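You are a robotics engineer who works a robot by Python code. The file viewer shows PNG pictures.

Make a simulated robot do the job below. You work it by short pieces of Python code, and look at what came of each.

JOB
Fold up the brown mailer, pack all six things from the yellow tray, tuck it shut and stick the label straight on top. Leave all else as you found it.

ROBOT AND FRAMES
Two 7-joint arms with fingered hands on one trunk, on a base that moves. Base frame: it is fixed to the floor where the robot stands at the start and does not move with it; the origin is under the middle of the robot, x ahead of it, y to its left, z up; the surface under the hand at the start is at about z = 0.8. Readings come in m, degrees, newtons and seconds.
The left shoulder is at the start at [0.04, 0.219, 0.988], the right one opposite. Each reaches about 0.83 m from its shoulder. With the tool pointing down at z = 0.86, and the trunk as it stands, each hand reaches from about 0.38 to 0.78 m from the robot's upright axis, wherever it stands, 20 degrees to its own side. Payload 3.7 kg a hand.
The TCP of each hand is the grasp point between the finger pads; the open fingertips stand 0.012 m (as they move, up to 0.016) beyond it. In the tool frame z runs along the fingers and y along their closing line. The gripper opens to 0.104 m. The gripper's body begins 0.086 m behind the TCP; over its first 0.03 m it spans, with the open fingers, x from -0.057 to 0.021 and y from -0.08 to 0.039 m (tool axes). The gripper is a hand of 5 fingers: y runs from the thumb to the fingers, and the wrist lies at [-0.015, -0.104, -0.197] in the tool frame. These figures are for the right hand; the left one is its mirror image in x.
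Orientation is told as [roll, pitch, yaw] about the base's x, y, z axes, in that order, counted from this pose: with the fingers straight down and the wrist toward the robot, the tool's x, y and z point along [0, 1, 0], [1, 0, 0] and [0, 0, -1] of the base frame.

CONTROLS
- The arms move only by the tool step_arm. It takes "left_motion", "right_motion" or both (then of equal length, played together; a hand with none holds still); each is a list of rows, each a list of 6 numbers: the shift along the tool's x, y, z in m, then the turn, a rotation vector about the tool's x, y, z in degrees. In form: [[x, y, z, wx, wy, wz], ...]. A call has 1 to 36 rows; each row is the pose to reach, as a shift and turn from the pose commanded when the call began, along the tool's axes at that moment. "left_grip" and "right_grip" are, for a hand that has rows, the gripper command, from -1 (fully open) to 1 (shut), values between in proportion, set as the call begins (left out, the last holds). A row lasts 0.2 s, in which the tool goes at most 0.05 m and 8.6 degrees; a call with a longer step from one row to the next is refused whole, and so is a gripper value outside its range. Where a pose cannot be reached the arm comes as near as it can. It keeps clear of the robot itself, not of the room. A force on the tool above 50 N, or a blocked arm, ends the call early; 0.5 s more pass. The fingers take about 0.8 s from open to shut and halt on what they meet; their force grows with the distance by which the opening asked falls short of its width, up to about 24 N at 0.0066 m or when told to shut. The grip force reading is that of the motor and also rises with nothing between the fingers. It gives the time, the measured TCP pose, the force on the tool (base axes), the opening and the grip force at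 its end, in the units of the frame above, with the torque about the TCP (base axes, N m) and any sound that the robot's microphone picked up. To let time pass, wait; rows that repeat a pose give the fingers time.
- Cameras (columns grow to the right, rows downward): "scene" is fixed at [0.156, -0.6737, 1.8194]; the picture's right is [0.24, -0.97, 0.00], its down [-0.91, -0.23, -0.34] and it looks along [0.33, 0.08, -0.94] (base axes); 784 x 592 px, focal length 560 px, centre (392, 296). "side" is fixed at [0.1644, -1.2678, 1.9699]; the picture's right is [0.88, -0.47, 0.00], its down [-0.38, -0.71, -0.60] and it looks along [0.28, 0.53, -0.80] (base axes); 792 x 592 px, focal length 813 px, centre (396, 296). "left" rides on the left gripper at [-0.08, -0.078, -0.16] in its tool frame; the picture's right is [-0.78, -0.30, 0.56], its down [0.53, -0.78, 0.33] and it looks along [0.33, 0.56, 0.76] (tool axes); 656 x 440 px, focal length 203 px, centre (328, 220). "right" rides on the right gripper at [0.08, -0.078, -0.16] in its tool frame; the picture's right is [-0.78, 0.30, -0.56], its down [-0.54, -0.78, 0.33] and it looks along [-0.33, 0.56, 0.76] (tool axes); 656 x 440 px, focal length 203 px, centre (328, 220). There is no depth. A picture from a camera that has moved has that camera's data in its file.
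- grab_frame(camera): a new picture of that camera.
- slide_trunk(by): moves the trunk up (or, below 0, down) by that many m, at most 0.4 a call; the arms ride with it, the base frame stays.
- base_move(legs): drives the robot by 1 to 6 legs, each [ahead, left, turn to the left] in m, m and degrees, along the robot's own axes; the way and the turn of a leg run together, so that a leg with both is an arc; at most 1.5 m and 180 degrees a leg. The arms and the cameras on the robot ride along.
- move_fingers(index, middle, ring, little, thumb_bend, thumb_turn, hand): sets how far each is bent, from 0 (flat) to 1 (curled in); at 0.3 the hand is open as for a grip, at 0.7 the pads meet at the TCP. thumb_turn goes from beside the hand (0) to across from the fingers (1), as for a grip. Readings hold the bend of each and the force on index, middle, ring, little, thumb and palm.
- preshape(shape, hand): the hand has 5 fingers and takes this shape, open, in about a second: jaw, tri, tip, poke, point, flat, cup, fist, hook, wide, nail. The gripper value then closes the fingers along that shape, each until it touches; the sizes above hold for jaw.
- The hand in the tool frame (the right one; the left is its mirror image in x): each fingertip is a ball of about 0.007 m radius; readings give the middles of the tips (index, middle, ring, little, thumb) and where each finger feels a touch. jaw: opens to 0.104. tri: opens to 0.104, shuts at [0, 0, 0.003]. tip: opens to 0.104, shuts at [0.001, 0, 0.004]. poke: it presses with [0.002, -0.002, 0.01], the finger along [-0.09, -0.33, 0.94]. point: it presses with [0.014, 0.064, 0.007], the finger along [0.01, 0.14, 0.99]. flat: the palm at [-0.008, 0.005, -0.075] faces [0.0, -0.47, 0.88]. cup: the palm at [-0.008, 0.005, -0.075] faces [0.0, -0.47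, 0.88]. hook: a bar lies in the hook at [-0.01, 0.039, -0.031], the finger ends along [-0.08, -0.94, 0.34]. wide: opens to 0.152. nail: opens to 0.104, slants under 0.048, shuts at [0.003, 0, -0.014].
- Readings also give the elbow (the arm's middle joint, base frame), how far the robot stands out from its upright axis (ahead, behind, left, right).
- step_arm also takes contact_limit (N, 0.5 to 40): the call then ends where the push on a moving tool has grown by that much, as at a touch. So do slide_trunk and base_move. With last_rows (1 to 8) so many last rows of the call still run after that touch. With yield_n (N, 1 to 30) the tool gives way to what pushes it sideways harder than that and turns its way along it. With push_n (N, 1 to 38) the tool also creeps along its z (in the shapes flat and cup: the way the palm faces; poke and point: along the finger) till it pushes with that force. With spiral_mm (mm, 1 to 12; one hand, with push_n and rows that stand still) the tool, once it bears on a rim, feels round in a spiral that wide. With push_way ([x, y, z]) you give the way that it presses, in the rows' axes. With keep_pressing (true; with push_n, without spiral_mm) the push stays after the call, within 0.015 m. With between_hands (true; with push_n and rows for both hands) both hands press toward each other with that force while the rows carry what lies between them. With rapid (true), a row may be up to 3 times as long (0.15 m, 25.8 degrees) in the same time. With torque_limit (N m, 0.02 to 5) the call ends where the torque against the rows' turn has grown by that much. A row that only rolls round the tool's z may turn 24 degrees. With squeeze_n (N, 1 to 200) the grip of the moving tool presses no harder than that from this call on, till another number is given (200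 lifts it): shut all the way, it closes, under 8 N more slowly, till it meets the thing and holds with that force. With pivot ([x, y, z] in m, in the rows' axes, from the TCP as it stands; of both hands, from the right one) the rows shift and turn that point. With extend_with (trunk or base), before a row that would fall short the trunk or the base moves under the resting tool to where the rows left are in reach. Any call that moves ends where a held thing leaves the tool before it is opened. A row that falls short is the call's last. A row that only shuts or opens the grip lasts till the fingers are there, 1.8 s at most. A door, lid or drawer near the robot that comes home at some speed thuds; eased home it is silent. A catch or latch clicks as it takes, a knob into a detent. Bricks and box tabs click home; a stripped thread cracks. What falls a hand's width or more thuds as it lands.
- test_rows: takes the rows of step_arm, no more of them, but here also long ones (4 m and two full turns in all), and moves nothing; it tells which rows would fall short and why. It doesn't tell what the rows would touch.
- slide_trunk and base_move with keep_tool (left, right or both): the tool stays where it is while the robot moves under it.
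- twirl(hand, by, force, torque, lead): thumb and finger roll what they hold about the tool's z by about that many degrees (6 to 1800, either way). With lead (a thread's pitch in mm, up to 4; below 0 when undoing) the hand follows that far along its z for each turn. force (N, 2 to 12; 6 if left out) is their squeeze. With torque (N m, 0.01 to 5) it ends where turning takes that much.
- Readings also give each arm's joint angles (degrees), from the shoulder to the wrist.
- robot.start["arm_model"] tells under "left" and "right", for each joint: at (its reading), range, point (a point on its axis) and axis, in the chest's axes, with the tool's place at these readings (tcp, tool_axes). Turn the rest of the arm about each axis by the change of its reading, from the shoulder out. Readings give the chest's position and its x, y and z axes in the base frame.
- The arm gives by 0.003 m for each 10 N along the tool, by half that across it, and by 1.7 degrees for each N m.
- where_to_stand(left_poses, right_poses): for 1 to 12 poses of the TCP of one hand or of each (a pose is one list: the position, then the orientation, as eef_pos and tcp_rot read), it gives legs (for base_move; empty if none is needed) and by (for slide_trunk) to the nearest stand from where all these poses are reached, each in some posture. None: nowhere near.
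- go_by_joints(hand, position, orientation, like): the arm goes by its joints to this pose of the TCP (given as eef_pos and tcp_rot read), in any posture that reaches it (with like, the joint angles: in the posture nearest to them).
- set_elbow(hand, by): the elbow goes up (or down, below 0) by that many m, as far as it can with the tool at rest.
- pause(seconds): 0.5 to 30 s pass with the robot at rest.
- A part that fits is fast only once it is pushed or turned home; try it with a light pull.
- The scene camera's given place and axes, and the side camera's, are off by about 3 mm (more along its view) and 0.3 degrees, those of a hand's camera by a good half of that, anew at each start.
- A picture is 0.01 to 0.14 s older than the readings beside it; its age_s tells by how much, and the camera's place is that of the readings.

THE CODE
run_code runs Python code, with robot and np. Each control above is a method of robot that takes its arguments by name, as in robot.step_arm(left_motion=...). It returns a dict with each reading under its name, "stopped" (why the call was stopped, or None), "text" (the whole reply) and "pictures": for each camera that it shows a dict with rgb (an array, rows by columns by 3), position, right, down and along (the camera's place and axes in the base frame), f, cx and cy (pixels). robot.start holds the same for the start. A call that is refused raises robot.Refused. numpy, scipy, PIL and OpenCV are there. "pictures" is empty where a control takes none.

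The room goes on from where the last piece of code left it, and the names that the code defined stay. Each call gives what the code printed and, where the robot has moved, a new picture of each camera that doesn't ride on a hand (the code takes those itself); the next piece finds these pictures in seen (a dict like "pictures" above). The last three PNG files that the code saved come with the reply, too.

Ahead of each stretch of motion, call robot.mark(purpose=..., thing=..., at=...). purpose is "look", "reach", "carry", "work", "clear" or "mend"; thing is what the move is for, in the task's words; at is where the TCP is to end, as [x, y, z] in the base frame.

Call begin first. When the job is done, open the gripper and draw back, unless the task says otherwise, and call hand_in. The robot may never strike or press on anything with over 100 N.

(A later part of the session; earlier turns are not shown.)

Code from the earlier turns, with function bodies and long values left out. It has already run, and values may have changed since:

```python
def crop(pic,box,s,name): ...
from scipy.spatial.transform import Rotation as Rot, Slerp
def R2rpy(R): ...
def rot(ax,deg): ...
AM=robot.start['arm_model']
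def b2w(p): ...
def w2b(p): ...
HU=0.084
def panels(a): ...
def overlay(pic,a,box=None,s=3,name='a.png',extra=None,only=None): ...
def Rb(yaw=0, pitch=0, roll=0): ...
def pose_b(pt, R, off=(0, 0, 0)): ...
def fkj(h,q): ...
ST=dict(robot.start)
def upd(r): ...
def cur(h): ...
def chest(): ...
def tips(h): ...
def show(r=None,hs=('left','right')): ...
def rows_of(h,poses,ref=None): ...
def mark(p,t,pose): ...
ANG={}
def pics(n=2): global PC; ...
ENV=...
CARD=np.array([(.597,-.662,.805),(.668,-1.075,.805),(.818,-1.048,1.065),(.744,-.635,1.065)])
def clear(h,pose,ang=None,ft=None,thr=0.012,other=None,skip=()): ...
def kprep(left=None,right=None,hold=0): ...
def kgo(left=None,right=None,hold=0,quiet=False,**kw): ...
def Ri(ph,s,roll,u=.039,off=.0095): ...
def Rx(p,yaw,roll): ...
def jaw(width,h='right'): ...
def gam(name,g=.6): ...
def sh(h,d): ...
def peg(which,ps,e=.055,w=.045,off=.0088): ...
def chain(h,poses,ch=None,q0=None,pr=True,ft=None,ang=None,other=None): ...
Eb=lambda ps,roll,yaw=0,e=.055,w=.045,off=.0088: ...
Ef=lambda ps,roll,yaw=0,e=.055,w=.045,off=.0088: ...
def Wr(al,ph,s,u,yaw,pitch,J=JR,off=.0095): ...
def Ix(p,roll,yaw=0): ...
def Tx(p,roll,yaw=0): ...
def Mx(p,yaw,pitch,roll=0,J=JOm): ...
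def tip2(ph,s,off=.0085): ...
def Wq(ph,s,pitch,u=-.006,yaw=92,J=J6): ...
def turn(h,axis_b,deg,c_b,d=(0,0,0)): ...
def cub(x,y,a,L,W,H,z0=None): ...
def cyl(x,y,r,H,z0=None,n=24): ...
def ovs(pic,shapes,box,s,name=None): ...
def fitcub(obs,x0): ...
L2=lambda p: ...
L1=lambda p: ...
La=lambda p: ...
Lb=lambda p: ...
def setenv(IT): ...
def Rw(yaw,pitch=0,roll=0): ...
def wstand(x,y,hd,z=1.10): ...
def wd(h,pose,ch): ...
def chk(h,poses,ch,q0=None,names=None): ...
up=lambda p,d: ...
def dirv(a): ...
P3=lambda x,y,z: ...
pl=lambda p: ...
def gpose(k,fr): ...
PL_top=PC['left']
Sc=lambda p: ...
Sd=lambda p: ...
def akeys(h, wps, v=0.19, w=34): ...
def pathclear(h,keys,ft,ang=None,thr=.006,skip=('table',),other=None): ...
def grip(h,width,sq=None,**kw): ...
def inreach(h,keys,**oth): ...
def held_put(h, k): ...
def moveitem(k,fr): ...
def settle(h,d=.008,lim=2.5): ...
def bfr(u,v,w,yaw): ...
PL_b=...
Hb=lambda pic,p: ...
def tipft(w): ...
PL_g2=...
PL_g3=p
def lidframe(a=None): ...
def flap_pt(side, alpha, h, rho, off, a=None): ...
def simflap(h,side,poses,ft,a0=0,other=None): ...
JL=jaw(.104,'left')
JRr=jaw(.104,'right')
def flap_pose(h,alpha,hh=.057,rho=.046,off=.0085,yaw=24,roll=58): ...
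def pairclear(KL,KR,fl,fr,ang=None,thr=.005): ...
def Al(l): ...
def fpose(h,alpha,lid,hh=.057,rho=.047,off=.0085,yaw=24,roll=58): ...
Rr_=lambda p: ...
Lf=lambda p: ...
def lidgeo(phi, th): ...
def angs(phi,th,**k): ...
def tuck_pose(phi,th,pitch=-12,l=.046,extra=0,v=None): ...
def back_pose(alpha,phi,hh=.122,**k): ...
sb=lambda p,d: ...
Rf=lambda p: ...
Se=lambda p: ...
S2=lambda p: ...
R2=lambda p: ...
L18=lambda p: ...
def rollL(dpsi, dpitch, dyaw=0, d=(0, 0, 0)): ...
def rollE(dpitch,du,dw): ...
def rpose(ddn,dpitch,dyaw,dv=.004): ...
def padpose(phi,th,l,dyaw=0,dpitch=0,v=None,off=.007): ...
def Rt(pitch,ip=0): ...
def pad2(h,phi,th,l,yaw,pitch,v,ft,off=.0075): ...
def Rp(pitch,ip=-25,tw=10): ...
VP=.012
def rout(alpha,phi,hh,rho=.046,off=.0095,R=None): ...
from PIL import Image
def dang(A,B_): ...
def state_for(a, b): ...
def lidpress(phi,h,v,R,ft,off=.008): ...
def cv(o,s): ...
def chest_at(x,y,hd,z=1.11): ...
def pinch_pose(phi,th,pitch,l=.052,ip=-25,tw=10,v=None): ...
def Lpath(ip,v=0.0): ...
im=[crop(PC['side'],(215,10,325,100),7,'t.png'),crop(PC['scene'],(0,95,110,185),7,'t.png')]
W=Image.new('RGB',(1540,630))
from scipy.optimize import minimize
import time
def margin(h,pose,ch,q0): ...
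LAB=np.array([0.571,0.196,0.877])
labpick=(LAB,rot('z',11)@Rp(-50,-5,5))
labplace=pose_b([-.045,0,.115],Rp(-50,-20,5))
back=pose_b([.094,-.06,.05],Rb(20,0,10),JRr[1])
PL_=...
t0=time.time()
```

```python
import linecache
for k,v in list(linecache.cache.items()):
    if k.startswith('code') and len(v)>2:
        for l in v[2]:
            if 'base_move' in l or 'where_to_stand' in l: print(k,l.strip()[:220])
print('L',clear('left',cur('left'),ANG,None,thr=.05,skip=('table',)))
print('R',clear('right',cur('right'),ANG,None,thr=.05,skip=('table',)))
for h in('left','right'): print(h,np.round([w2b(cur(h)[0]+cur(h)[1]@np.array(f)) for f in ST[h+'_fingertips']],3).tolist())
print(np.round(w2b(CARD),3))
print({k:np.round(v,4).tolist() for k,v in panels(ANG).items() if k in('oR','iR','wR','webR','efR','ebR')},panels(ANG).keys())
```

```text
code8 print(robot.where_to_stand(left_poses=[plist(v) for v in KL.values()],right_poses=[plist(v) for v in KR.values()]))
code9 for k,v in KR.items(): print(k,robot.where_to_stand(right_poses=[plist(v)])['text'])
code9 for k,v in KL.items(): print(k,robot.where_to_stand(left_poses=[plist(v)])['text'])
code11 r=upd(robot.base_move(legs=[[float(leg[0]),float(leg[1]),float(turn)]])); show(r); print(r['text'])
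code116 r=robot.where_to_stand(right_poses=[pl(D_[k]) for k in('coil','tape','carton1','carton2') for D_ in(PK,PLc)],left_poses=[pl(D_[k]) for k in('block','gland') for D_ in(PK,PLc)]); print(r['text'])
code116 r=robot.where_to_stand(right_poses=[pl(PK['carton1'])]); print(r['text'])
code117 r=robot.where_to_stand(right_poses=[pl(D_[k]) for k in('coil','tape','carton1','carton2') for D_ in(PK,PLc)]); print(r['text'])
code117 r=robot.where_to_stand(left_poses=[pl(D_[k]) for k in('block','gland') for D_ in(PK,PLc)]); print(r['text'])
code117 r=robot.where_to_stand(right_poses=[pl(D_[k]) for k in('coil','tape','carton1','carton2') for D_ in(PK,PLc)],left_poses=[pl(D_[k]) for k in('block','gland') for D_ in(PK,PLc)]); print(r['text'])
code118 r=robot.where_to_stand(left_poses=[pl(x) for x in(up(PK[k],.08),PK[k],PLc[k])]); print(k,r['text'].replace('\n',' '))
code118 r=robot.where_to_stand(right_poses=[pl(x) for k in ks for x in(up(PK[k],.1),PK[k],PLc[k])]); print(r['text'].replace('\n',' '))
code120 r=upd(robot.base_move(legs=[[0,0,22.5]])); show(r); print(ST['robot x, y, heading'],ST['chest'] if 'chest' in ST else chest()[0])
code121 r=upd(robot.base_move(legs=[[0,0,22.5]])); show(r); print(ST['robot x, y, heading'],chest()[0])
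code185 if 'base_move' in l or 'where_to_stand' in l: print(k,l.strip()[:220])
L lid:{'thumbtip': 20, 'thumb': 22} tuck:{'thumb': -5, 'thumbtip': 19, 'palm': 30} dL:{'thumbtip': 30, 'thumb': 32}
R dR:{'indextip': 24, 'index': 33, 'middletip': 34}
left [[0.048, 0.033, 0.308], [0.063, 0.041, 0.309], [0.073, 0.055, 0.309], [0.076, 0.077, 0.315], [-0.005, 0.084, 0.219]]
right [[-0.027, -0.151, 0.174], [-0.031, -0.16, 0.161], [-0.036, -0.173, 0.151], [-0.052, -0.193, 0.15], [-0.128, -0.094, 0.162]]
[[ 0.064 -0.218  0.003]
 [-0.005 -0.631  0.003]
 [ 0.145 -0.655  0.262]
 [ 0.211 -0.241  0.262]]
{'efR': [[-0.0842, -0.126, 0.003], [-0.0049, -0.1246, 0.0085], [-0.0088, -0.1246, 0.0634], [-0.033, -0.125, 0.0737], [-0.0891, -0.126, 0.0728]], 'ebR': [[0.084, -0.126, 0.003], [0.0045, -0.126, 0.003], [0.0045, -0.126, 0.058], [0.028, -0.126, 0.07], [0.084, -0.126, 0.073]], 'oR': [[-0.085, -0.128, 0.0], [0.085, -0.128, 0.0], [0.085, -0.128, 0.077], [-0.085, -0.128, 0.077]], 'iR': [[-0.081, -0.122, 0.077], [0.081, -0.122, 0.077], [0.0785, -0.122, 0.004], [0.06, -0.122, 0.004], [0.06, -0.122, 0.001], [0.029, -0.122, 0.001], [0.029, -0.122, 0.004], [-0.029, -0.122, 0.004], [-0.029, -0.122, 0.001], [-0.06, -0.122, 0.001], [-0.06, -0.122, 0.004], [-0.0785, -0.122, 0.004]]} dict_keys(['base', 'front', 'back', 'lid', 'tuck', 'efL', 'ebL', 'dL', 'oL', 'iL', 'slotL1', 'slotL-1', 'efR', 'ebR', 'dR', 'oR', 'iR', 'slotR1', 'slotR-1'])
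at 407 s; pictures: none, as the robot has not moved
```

```python
ftR=np.array(ST['right_fingertips']); ftL=np.array(ST['left_fingertips']); print(ftR,ftL)
def hold_pose(yaw=-20,pitch=0,roll=35,u=-.045,v=-.127,dz=0): return pose_b([u,v,.0785+.007+dz],Rb(yaw,pitch,roll),ftR[4])
def lid_pt(phi,a,b):
    bb=np.radians(ANG['back']); Hh=np.array([HU+.0755*np.cos(bb),.0755*np.sin(bb)]); f=np.radians(phi)
    return Hh+a*np.array([-np.sin(f),np.cos(f)])+b*np.array([np.cos(f),np.sin(f)])
def thumb_pose(phi,th,l,pitch,yaw,v,ft,off=.0088):
    C,t,n=lidgeo(phi,th); x=C+l*t+off*n; return pose_b([x[0],v,x[1]],Rb(yaw,pitch,0),ft[4])
JC=jaw(0.003,'left'); J7=jaw(.07,'left')
stages=[(21,11,pinch_pose(21,11,-47,v=.02),JL),(17,45,pinch_pose(17,45,-62,v=.02),JC),(20,75,pinch_pose(20,75,-75,v=.02),JC),(25,95,pinch_pose(25,95,-80,v=.02),JC),
        (45,70,thumb_pose(45,70,.048,-15,-20,.0,J7),J7),(55,90,thumb_pose(55,90,.048,-15,-20,.0,J7),J7),(66,97,thumb_pose(66,97,.045,-20,-20,.0,J7),J7)]
chN=chest_at(-.03,-.42,2)
for yaw,pitch,roll in[(-20,0,35),(0,0,35),(-30,-5,42),(10,-10,30),(-10,-10,40)]:
    H_=hold_pose(yaw,pitch,roll); print((yaw,pitch,roll),'wd now',wd('right',H_,chest()),'new',wd('right',H_,chN),'margin',round(margin('right',H_,chN,ST['right_joint angles'])[0]),np.round(margin('right',H_,chN,ST['right_joint angles'])[1]))
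    for ph,th,P,ft in stages: print('    ',ph,th,clear('right',H_,angs(ph,th),ftR,thr=.02,other=(P,ft),skip=('oR','iR','efR','ebR')))
```

```text
[[ 0.0053  0.0565  0.0033]
 [-0.0105  0.0573  0.0039]
 [-0.0276  0.0591  0.0001]
 [-0.0434  0.0569 -0.0189]
 [-0.001  -0.0594  0.0019]] [[-0.0061  0.0545  0.0036]
 [ 0.0104  0.059   0.0039]
 [ 0.0269  0.0588  0.    ]
 [ 0.0425  0.0564 -0.0176]
 [ 0.0009 -0.0603  0.0008]]
(-20, 0, 35) wd now 0.648 new 0.417 margin -9 [ 125.   46. -156.  102.  -21.    1.  181.]
     21 11 
     17 45 
     20 75 
     25 95 
     45 70 dR:{'thumb': 8, 'thumbtip': 11}
     55 90 dR:{'thumbtip': -1, 'thumb': 6}
     66 97 dR:{'thumbtip': 0, 'thumb': 6}
(0, 0, 35) wd now 0.687 new 0.462 margin 10 [ 112.   49. -137.   89.  -20.   24.  162.]
     21 11 back:{'middletip': 6, 'indextip': 9, 'middle': 14} lid:{'indextip': 0, 'index': 1, 'middletip': 10} dR:{'indextip': -6, 'index': 1, 'middletip': 7}
     17 45 back:{'middletip': 6, 'indextip': 9, 'middle': 14} lid:{'indextip': 1, 'index': 2, 'middletip': 10} dR:{'indextip': -6, 'index': 1, 'middletip': 7}
     20 75 back:{'middletip': 6, 'indextip': 9, 'middle': 14} lid:{'indextip': 0, 'index': 1, 'middletip': 10} dR:{'indextip': -6, 'index': 1, 'middletip': 7}
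     25 95 back:{'middletip': 6, 'indextip': 9, 'middle': 14} lid:{'indextip': -2, 'index': 1, 'middletip': 10} dR:{'indextip': -6, 'index': 1, 'middletip': 7}
     45 70 back:{'middletip': 6, 'indextip': 9, 'middle': 14} lid:{'indextip': -6, 'index': 4, 'middletip': 8} dR:{'indextip': -6, 'index': 4, 'thumb': 6}
     55 90 back:{'middletip': 6, 'indextip': 9, 'middle': 14} lid:{'indextip': -5, 'index': 7, 'middletip': 8} dR:{'indextip': -5, 'thumbtip': -1, 'thumb': 4}
     66 97 back:{'middletip': 6, 'indextip': 9, 'middle': 14} lid:{'indextip': -2, 'middletip': 7, 'index': 10} dR:{'indextip': -2, 'thumbtip': 0, 'thumb': 5}
(-30, -5, 42) wd now 0.622 new 0.382 margin 34 [  94.   67. -112.  110.   41.  -23.  106.]
     21 11 
     17 45 
     20 75 
     25 95 
     45 70 dR:{'thumb': 10, 'thumbtip': 11}
     55 90 dR:{'thumbtip': -1, 'thumb': 7}
     66 97 dR:{'thumbtip': 0, 'thumb': 8}
(10, -10, 30) wd now 0.673 new 0.446 margin 16 [ 110.   54. -131.   94.  -27.   20.  156.]
     21 11 back:{'ringtip': 14, 'middletip': 16} lid:{'index': -9, 'indextip': -5, 'middletip': -1} dR:{'index': -9, 'middletip': -3, 'indextip': -2}
     17 45 back:{'ringtip': 14, 'middletip': 16} lid:{'index': -6, 'indextip': -2, 'middletip': 0} dR:{'index': -9, 'middletip': -3, 'indextip': -2}
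     20 75 back:{'ringtip': 14, 'middletip': 16} lid:{'index': -8, 'indextip': -4, 'middletip': -1} dR:{'index': -9, 'middletip': -3, 'indextip': -2}
     25 95 back:{'ringtip': 14, 'middletip': 16} lid:{'index': -7, 'indextip': -7, 'middletip': -2} dR:{'index': -7, 'middletip': -3, 'indextip': -2}
     45 70 back:{'ringtip': 14, 'middletip': 16} lid:{'middletip': 0, 'indextip': 1, 'index': 8} dR:{'middletip': 0, 'indextip': 3, 'thumb': 4}
     55 90 back:{'ringtip': 14, 'middletip': 16} lid:{'middletip': 3, 'indextip': 6, 'index': 15} dR:{'thumbtip': -1, 'middletip': 3, 'thumb': 3}
     66 97 back:{'ringtip': 14, 'middletip': 16} lid:{'middletip': 7, 'indextip': 12, 'thumb': 13} dR:{'thumbtip': 0, 'thumb': 3, 'middletip': 7}
(-10, -10, 40) wd now 0.655 new 0.415 margin 7 [ 114.   58. -140.  102.  -19.    2.  165.]
     21 11 
     17 45 
     20 75 
     25 95 
     45 70 dR:{'thumb': 8, 'thumbtip': 11}
     55 90 dR:{'thumbtip': -1, 'thumb': 6}
     66 97 dR:{'thumbtip': 0, 'thumb': 7}
at 407 s; pictures: none, as the robot has not moved
```

```python
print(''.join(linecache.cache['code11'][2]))
print(robot.where_to_stand(left_poses=[list(map(float,np.r_[p[0],R2rpy(p[1])])) for p in [s[2] for s in stages]+[labpick,labplace]],right_poses=[list(map(float,np.r_[hold_pose(-30,-5,42)[0],R2rpy(hold_pose(-30,-5,42)[1])]))])['text'])
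for x,y,hd in [(-.03,-.42,2),(-.03,-.38,0),(-.03,-.36,-4),(-.04,-.40,-4),(-.02,-.33,-5)]:
    ch=chest_at(x,y,hd)
    print((x,y,hd),[round(margin('left',s[2],ch,[70,0,-95,100,-10,-90,95])[0]) for s in stages],[round(margin('left',labpick,ch,[40,50,-60,60,0,-10,60])[0]),wd('left',labpick,ch)],round(margin('left',labplace,ch,[70,0,-95,100,-10,-90,95])[0]),round(margin('right',hold_pose(-30,-5,42),ch,[94,67,-112,110,41,-23,106])[0]),'cur',wd('left',cur('left'),ch),round(margin('left',cur('left'),ch,ST['left_joint angles'])[0]),wd('right',cur('right'),ch),round(margin('right',cur('right'),ch,[94,67,-112,110,41,-23,106])[0]))
```

```text
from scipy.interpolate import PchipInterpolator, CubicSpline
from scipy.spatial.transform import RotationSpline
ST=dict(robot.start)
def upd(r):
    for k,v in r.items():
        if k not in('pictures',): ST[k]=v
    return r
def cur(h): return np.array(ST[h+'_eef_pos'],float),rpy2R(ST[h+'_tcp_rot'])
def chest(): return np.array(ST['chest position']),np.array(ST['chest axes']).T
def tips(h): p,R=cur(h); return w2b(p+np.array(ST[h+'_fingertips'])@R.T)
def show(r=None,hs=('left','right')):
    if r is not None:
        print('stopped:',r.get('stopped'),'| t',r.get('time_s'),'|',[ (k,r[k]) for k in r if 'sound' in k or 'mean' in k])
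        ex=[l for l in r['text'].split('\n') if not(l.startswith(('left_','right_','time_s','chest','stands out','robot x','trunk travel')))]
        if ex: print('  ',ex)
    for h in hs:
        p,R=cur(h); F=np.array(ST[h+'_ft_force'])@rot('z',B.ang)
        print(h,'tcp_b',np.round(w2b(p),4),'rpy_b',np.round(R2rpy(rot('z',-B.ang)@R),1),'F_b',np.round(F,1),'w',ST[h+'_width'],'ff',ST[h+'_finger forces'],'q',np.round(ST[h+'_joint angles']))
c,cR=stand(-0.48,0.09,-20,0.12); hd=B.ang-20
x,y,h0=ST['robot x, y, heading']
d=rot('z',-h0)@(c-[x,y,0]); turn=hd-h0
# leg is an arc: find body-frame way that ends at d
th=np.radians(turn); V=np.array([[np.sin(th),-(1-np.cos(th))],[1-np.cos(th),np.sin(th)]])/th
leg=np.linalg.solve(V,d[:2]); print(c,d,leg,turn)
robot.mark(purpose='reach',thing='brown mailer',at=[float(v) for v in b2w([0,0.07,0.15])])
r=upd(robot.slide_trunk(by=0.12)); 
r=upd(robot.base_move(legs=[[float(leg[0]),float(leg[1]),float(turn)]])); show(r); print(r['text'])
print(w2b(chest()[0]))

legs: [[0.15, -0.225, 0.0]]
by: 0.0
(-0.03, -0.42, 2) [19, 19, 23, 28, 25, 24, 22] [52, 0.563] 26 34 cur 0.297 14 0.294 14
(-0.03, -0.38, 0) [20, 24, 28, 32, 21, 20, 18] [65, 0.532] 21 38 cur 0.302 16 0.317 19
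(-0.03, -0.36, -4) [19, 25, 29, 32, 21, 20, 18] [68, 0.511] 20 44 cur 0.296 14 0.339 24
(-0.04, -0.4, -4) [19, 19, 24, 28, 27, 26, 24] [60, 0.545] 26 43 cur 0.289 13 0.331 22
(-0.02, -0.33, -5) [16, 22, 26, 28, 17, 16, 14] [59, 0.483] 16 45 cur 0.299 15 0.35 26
at 410 s; pictures: scene, side
```

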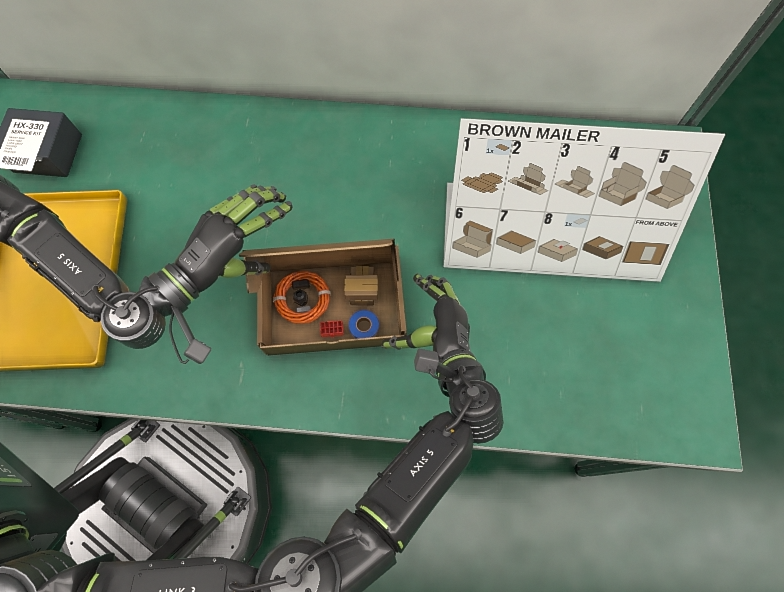

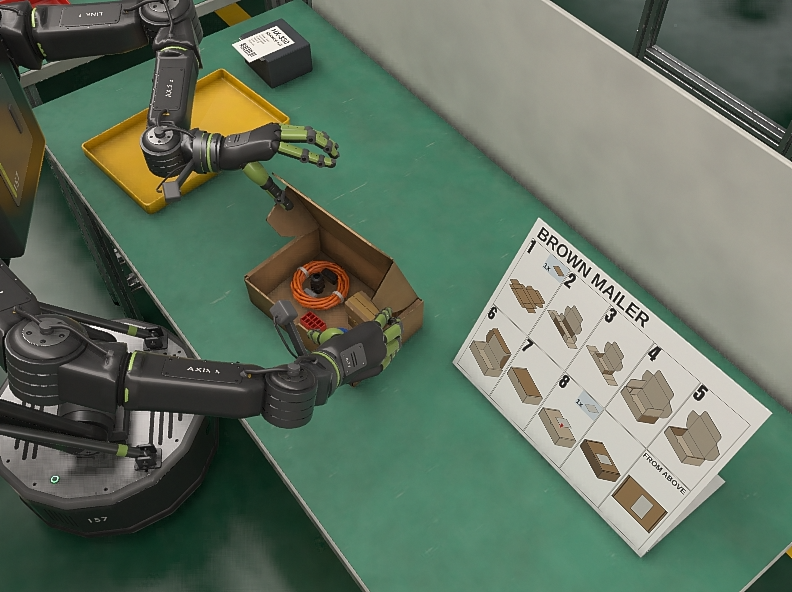

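```python
x,y,h0=ST['robot x, y, heading']; c=np.array([-.05,-.39,0]); turn=-1-h0
d=rot('z',-h0)@(c-[x,y,0]); th=np.radians(turn); V=np.array([[np.sin(th),-(1-np.cos(th))],[1-np.cos(th),np.sin(th)]])/th
leg=np.linalg.solve(V,d[:2]); print(leg,turn)
mark('mend','brown mailer',cur('left'))
r=upd(robot.base_move(legs=[[float(leg[0]),float(leg[1]),float(turn)]],keep_tool='both')); show(r); print(ST['robot x, y, heading'],chest()[0])
pics()
on=('lid','tuck','dL','dR','front','oR','oL')
overlay(PC['scene'],ANG,(220,210,440,380),4.5,'a.png',only=on)
overlay(PC['right'],ANG,(0,90,380,400),2.6,'c.png',only=on)
```

```text
[ 0.02270304 -0.32119189] 19.6
stopped: None | t 414.6 | []
   ['cut short: leg 1']
left tcp_b [0.024  0.0609 0.2667] rpy_b [-13.5 -50.9 -38.9] F_b [-0.2 -0.5 -0.3] w 0.1029 ff [0.1, 0.0, 0.0, 0.0, 0.0, 0.1] q [ 95.  22. -97. 117.   2. -75. 105.]
right tcp_b [-0.0783 -0.1245  0.1674] rpy_b [ 50.2  -3.7 -32.3] F_b [-0.5 -0.2  0. ] w 0.0974 ff [0.1, 0.0, 0.1, 0.0, 0.0, 0.0] q [ 122.   70. -137.   96.  -23.   22.  173.]
[-0.053, -0.2452, -10.4] [-0.0473 -0.2469  1.1169]
at 419 s; pictures: scene, side, a.png, c.png
```

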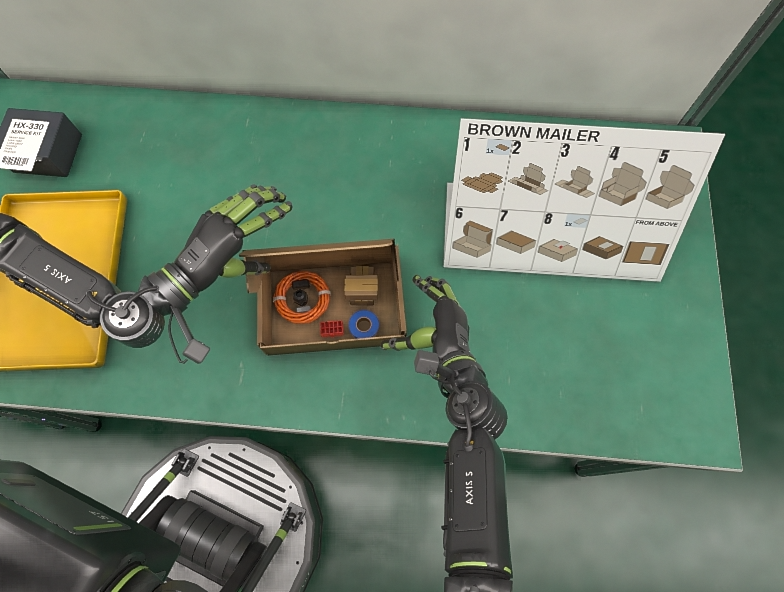

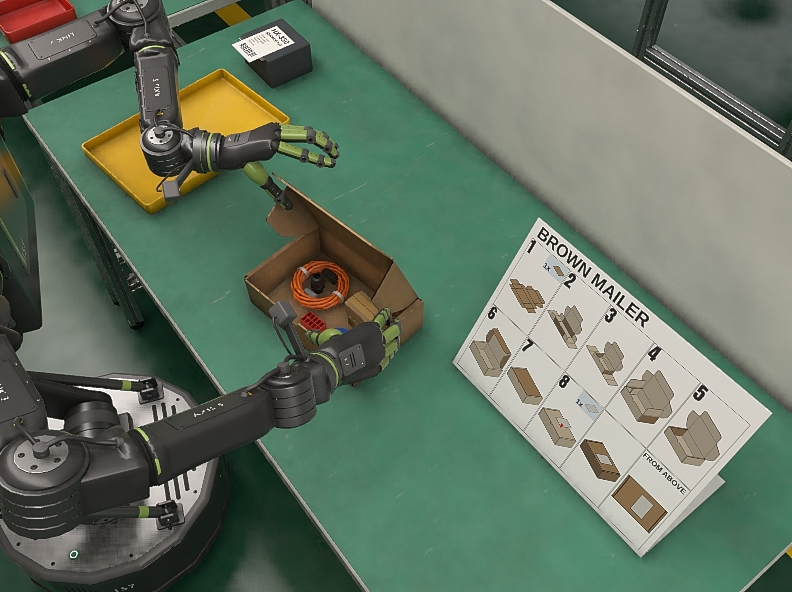

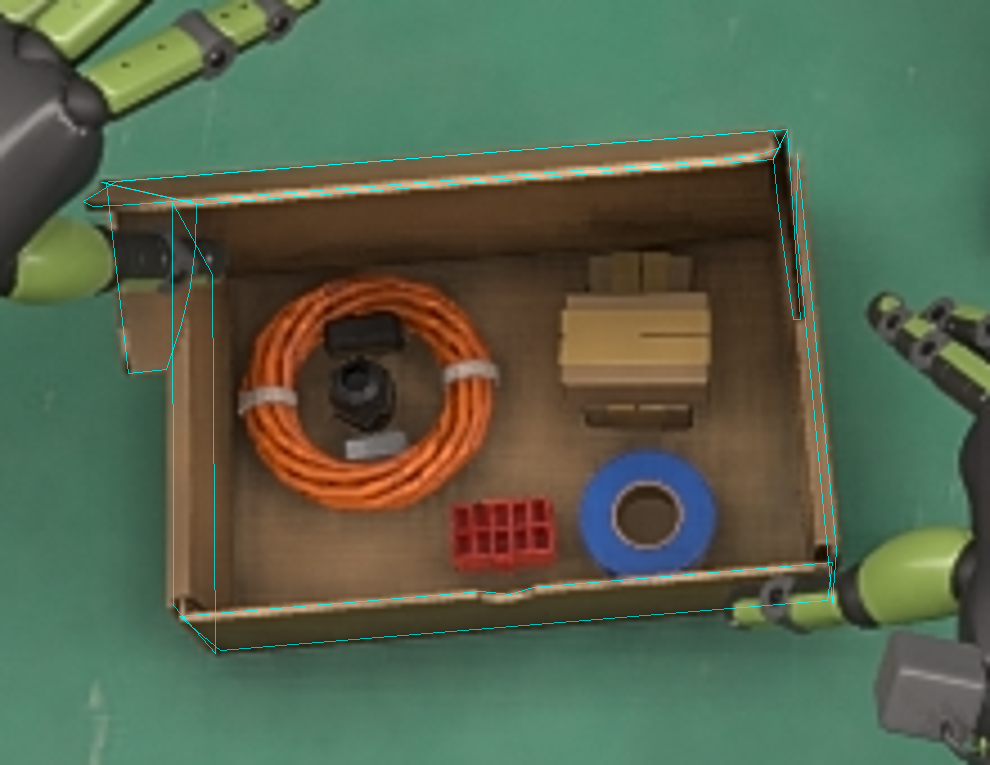

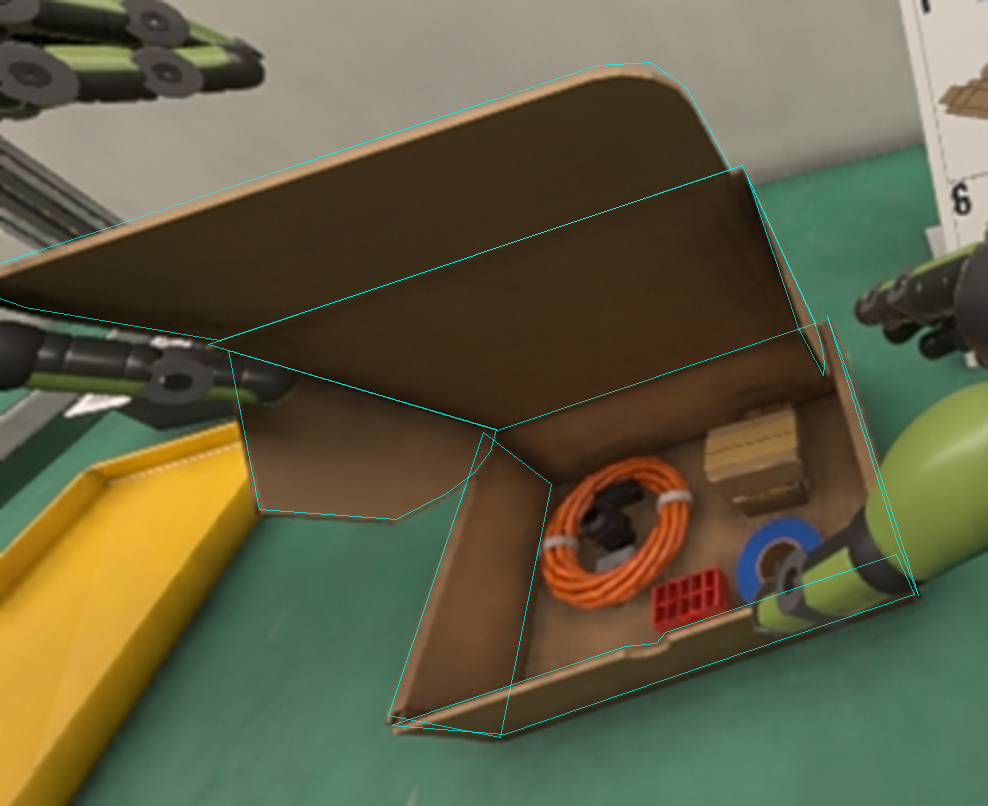

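```python
def mstages(ip,v,yaw,vt):
    return [pinch_pose(21,11,-47,ip=ip,v=v),pinch_pose(17,45,-62,ip=ip,v=v),pinch_pose(20,75,-75,ip=ip,v=v),pinch_pose(25,95,-80,ip=ip,v=v),
      thumb_pose(45,70,.048,-15,yaw,vt,J7),thumb_pose(55,90,.048,-15,yaw,vt,J7),thumb_pose(66,97,.045,-20,yaw,vt,J7),thumb_pose(66,97,.045,0,yaw,vt,J7)]
ch=chest()
for ip,v,yaw,vt in[(-25,.02,-20,0),(-25,.04,-30,.02),(-30,.04,-40,.03)]:
    print(ip,v,yaw,vt,[round(margin('left',p,ch,[70,0,-95,100,-10,-90,95])[0]) for p in mstages(ip,v,yaw,vt)])
print('label',margin('left',labplace,ch,[70,0,-95,100,-10,-90,95]),margin('left',pose_b([-.045,0,.115],Rp(-50,-35,5)),ch,[70,0,-95,100,-10,-90,95]))
print('hold',wd('right',hold_pose(-30,-5,42),ch),margin('right',hold_pose(-30,-5,42),ch,[94,67,-112,110,41,-23,106]))
print(ST['right_elbow'] if 'right_elbow' in ST else [k for k in ST])
```

```text
-25 0.02 -20 0 [14, 17, 18, 18, 7, 7, 6, 7]
-25 0.04 -30 0.02 [15, 19, 20, 21, 14, 14, 13, 13]
-30 0.04 -40 0.03 [18, 22, 24, 24, 19, 19, 19, 16]
label (np.float64(7.252913612535675), array([  56.32252604,  -15.74708639,  -90.01075955,   78.79036429,
        -33.64787454, -104.52308885,   96.29859931])) (np.float64(16.26273778647694), array([ 53.23461298,  -6.73726221, -90.0094595 ,  88.41467114,
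       -40.26058067, -93.35355675, 104.19643862]))
hold 0.511 (np.float64(70.1697676325624), array([ 54.11984428,  51.54467456, -48.22369256,  73.83023237,
        93.83023237, -44.18951608,  19.50629282]))
[0.0073, -0.7737, 1.1642]
at 419 s; pictures: none, as the robot has not moved
```

```python
VP=.035
PP=pinch_pose(21.6,10.4,-45,ip=-27)
HA=hold_pose(-30,-5,42,dz=.012)
KL=[(1.4,PP)]; KR=[(0.8,hold_pose(-31,-4,47,u=-.085,v=-.122,dz=.05)),(1.6,HA)]
pairclear(KL,KR,ftL,ftR,thr=.012)
pa=kprep(KL,KR); r=robot.test_rows(**{h+'_motion':rows_of(h,pa[h]) for h in pa}); print(r['text'])
for ph,th,pt in[(21.6,10.4,-45),(17,45,-62),(20,75,-75),(25,95,-80)]:
    print(ph,th,clear('left',pinch_pose(ph,th,pt,ip=-27),angs(ph,th),JC,thr=.012,other=(hold_pose(-30,-5,42),ftR)))
```

```text
0 L tuck:{'thumb': -3} | R 
1 L tuck:{'thumb': 3} | R 
2 L tuck:{'thumb': 11} | R 
7 L  | R oR:{'thumbtip': 11} iR:{'thumbtip': 12}
every row is in reach
left fingertips at the last pose, as now bent (base frame): [[0.484, -0.448, 1.116], [0.49, -0.432, 1.116], [0.489, -0.415, 1.116], [0.475, -0.396, 1.122], [0.408, -0.449, 1.031]]
right fingertips at the last pose, as now bent (base frame): [[0.577, -0.635, 0.911], [0.577, -0.647, 0.899], [0.575, -0.662, 0.891], [0.566, -0.684, 0.895], [0.464, -0.611, 0.901]]
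21.6 10.4 tuck:{'indextip': -2, 'thumbtip': 0, 'middletip': 2}
17 45 tuck:{'indextip': -1, 'thumbtip': 0, 'middletip': 1}
20 75 tuck:{'indextip': -1, 'middletip': -1, 'thumbtip': 0}
25 95 tuck:{'middletip': -4, 'thumb': -4, 'ringtip': -4}
at 422 s; pictures: scene, side
```

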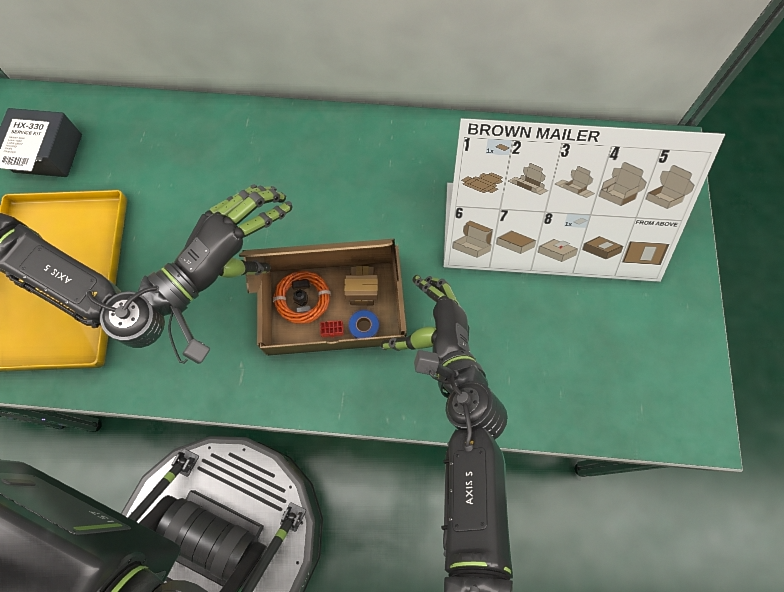

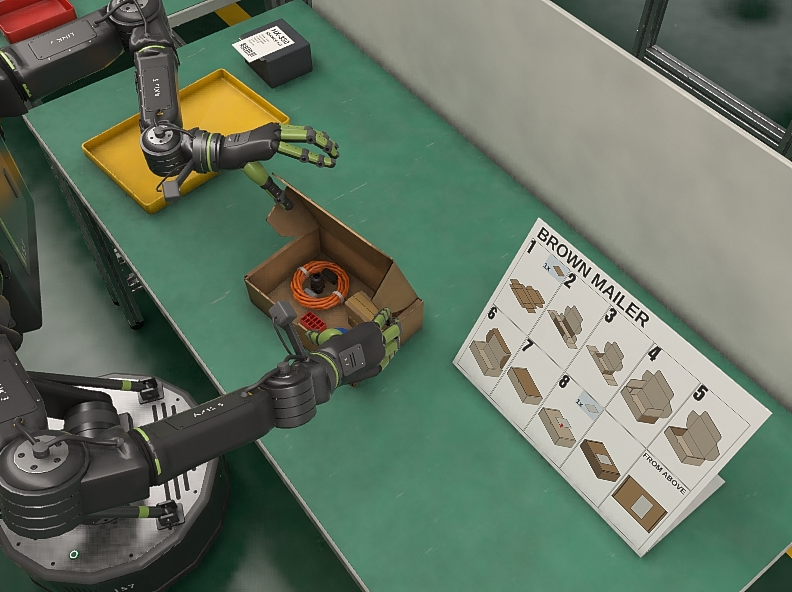

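```python
mark('reach','tuck flap of the mailer',PP)
r=kgo(left=KL,right=KR)
pics()
def tipsw(h): p,R=cur(h); return p+np.array(ST[h+'_fingertips'])@R.T
th_=tipsw('right')[4]; print(np.round(tips('right'),4))
ex=[th_,b2w([-.045,-.125,.0785])]+list(tipsw('left'))
overlay(PC['scene'],ANG,(330,250,470,370),7,'a.png',only=on,extra=ex)
overlay(PC['right'],ANG,(150,150,400,400),3.8,'c.png',only=on+('iR',),extra=ex)
overlay(PC['left'],ANG,(230,130,600,440),2.6,'b.png',only=on+('iR',),extra=ex)
```

```text
stopped: None | t 424.6 | []
   ["left joints allow a turn about the tool's z of: [120.0, -60.0]", "right joints allow a turn about the tool's z of: [10.0, -60.0]"]
left tcp_b [-0.0069  0.0366  0.2744] rpy_b [-17.1 -48.9 -13.5] F_b [ 0.1 -0.3 -0.6] w 0.1029 ff [0.0, 0.0, 0.1, 0.0, 0.0, 0.0] q [  94.   -0.  -93.  104.    7. -107.  106.]
right tcp_b [ 0.0021 -0.1588  0.104 ] rpy_b [ 42.4  -3.7 -33.1] F_b [ 0.6 -0.   0. ] w 0.0974 ff [0.1, 0.1, 0.0, 0.1, 0.1, 0.1] q [ 103.   53. -128.   75.  -16.   20.  166.]
[[ 0.0532 -0.1851  0.1098]
 [ 0.0492 -0.1963  0.0974]
 [ 0.0414 -0.2087  0.0892]
 [ 0.026  -0.2279  0.0924]
 [-0.046  -0.1244  0.0999]]
at 429 s; pictures: scene, side, a.png, c.png, b.png
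```

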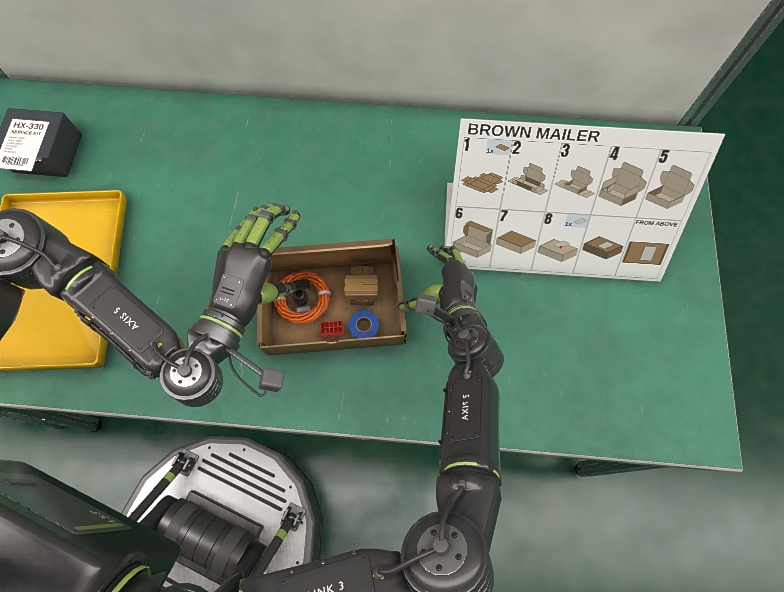

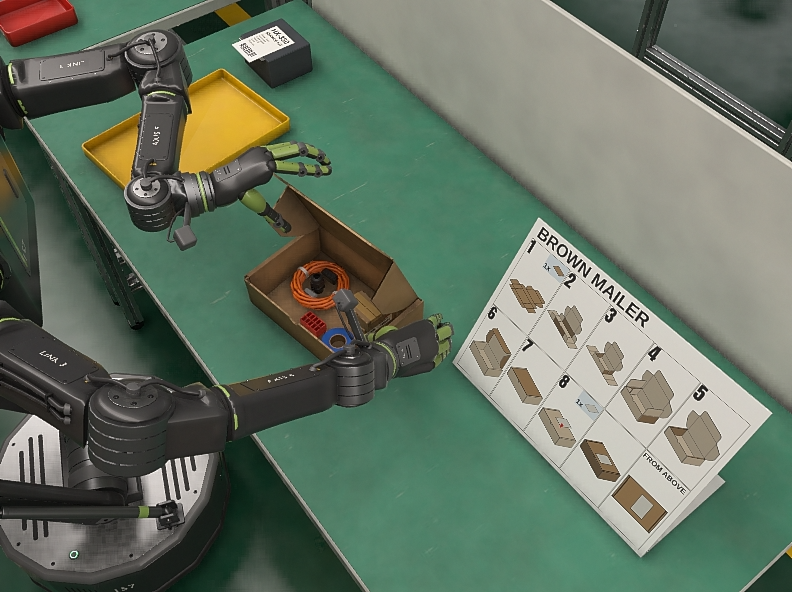

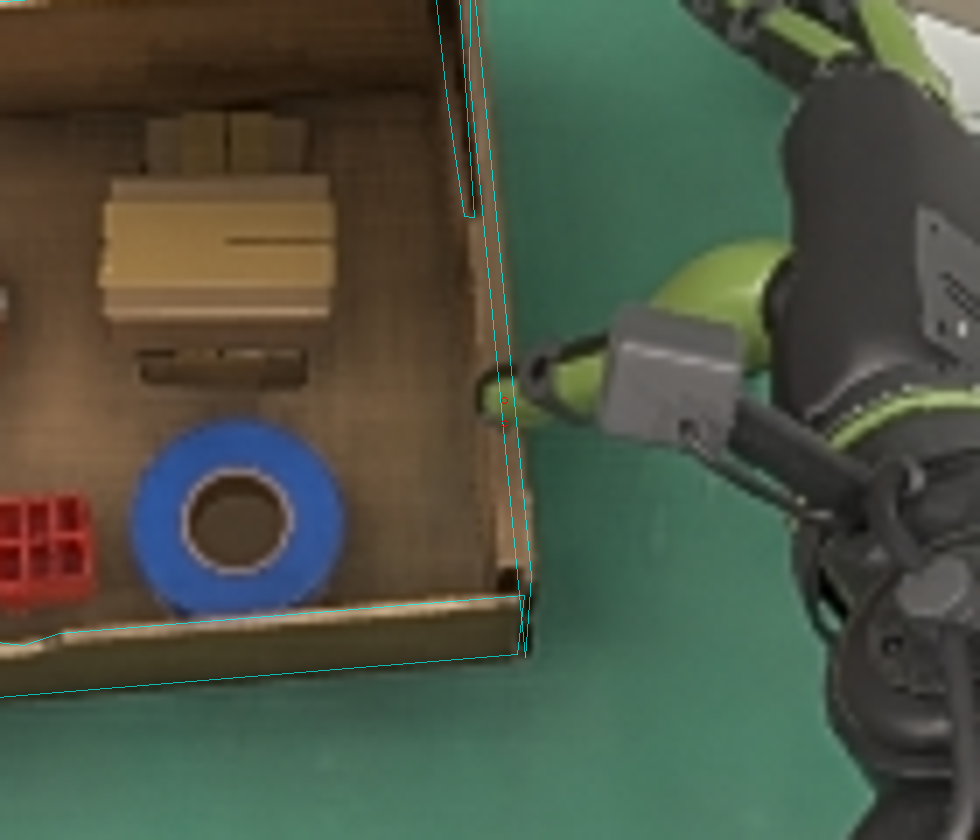

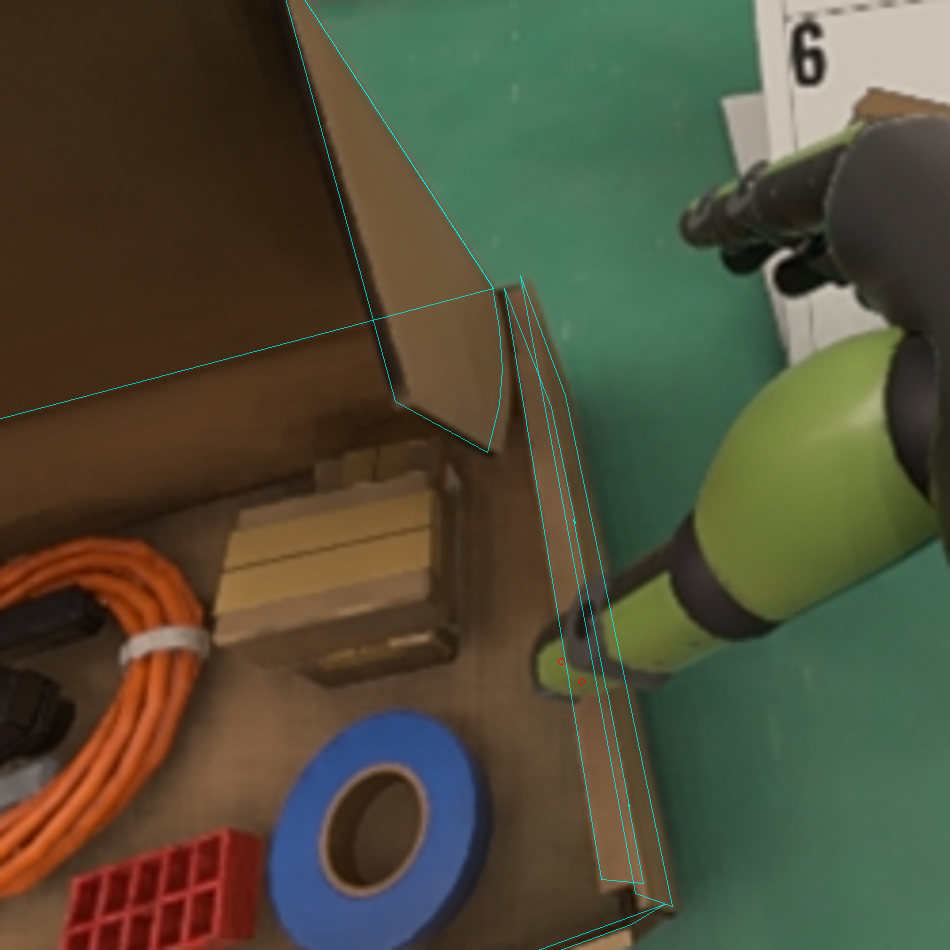

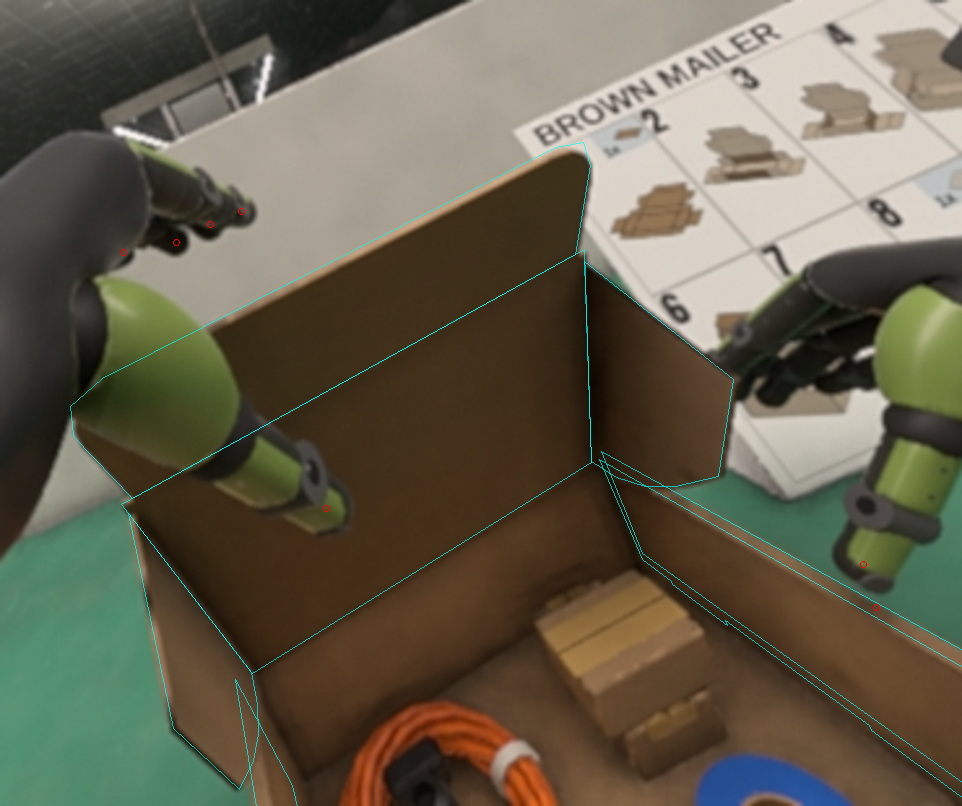

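```python
ftR=np.array(ST['right_fingertips'])
H0=hold_pose(-30,-5,42,v=-.1275,dz=.003); H1=hold_pose(-30,-5,42,v=-.1275,dz=-.005)
print(np.round(w2b(PP[0]),4))
mark('reach','tuck flap of the mailer',PP)
r=kgo(left=[(0.6,PP)],right=[(0.6,H0),(1.4,H1)],hold=1,left_grip=1.0,squeeze_n=16)
print(np.round(tips('right'),4)); print(np.round(tips('left'),4))
pics()
ex=list(tipsw('right')[4:])+list(tipsw('left'))
overlay(PC['right'],ANG,(0,0,400,400),2.4,'c.png',only=on+('iR',),extra=ex)
overlay(PC['left'],ANG,(230,130,600,440),2.6,'b.png',only=on+('iR',),extra=ex)
```

```text
[-0.006   0.0364  0.2744]
stopped: None | t 431.7 | []
   ["left joints allow a turn about the tool's z of: [120.0, -60.0]", "right joints allow a turn about the tool's z of: [10.0, -60.0]"]
left tcp_b [-0.0051  0.0357  0.2747] rpy_b [-17.1 -48.9 -13.5] F_b [0.1 0.1 0.1] w 0.0714 ff [0.1, 0.0, 0.1, 0.0, 0.0, 0.1] q [  94.   -0.  -93.  104.    7. -106.  106.]
right tcp_b [ 0.0038 -0.1641  0.0868] rpy_b [ 41.9  -3.6 -33.7] F_b [ 0.6 -1.1  4.4] w 0.1008 ff [0.0, 0.0, 0.1, 0.0, 4.7, 0.0] q [ 100.   52. -127.   73.  -15.   20.  164.]
[[ 0.0547 -0.1909  0.0925]
 [ 0.0505 -0.2021  0.0802]
 [ 0.0425 -0.2145  0.072 ]
 [ 0.0269 -0.2335  0.0755]
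 [-0.0431 -0.129   0.0834]]
[[ 0.031   0.0198  0.3158]
 [ 0.0216  0.0389  0.2933]
 [ 0.0261  0.0544  0.2926]
 [ 0.0328  0.0723  0.306 ]
 [-0.0288  0.0405  0.2422]]
at 434 s; pictures: scene, side, c.png, b.png
```

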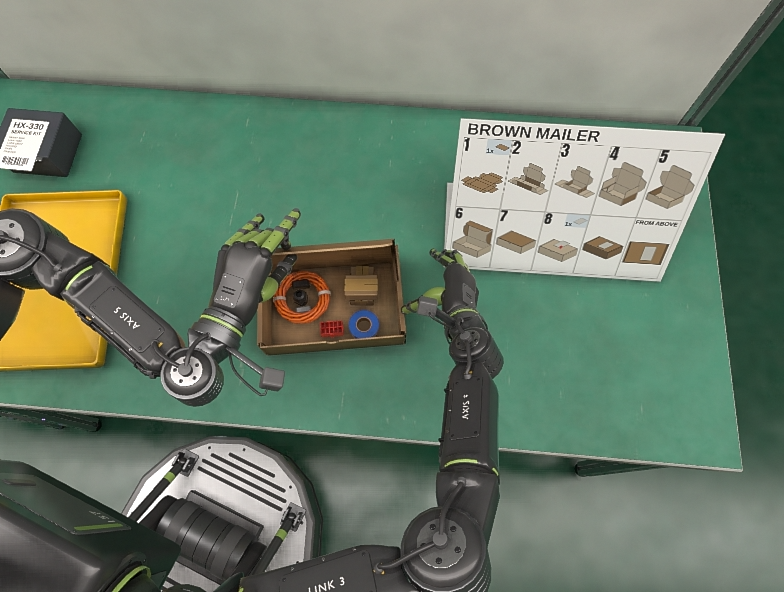

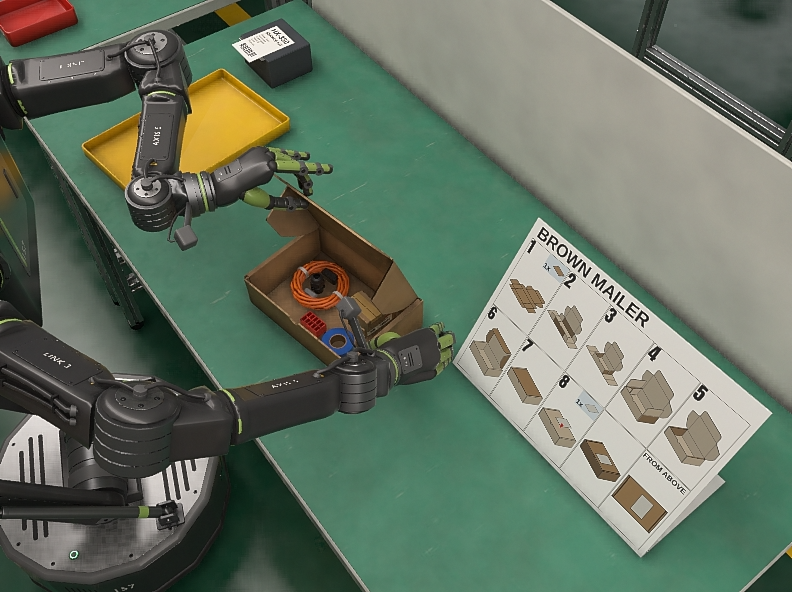

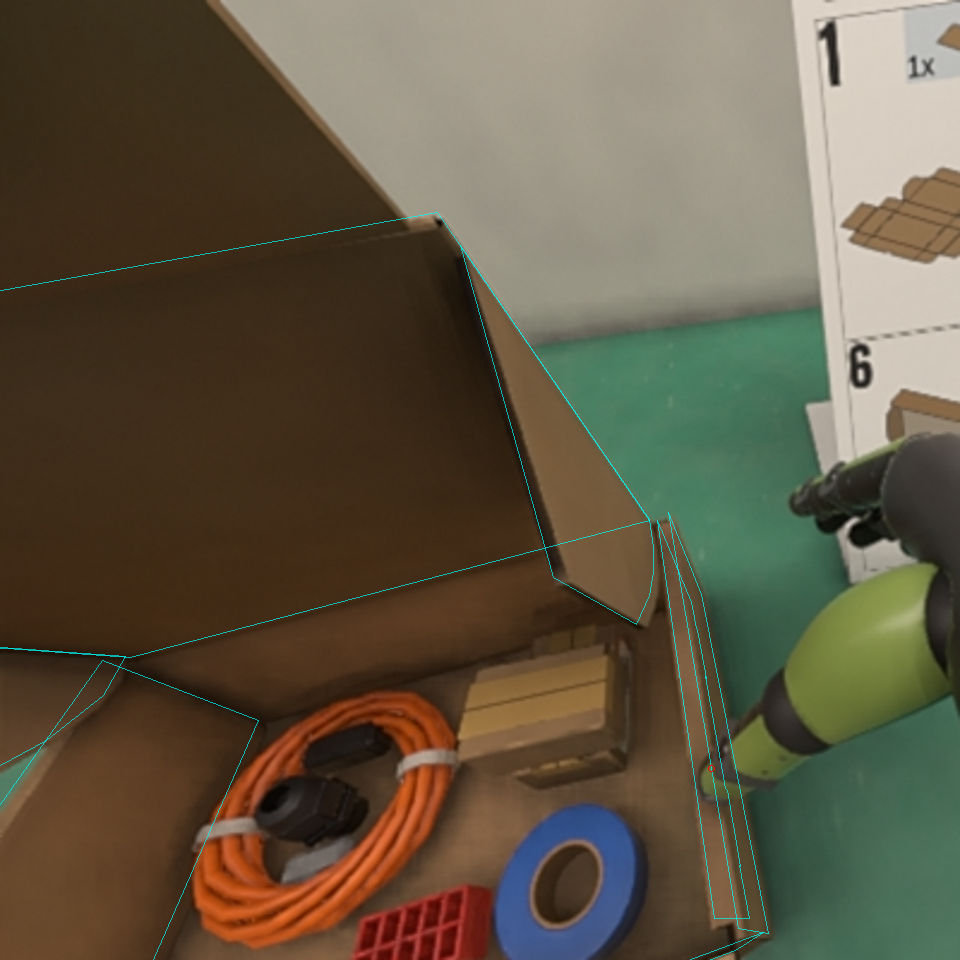

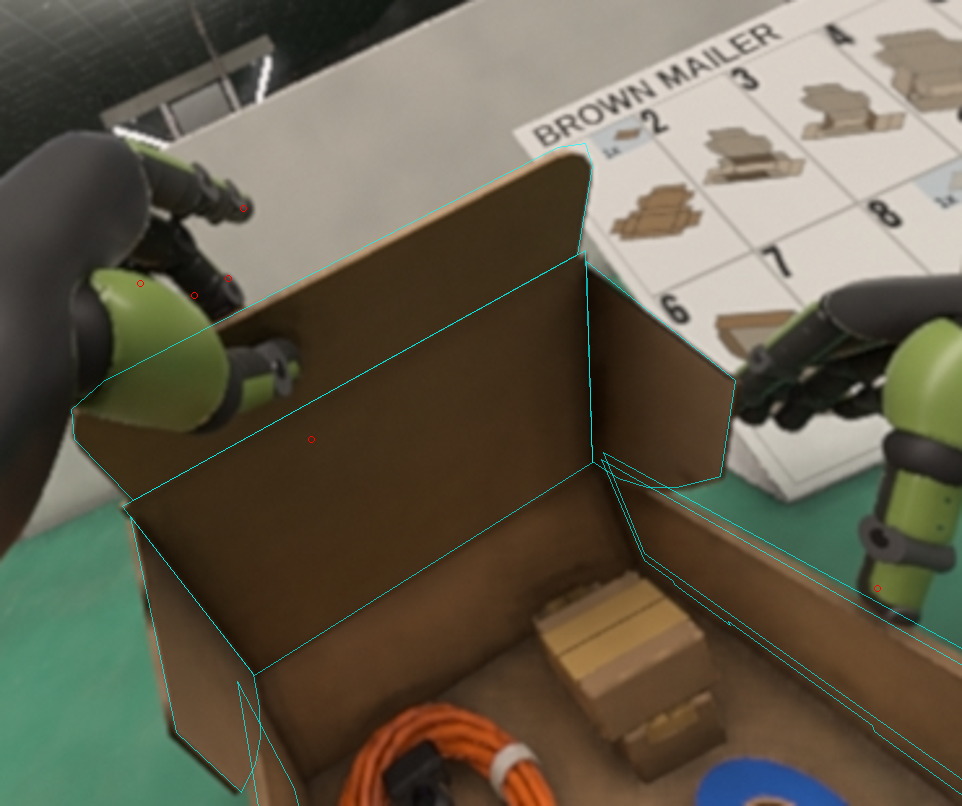

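```python
r=robot.grab_frame(camera='left'); print(r['text']); upd(r)
Image.fromarray(r['pictures']['left']['rgb']).resize((1312,880)).save('a.png')
```

```text
taken
at 434 s; pictures: a.png
```

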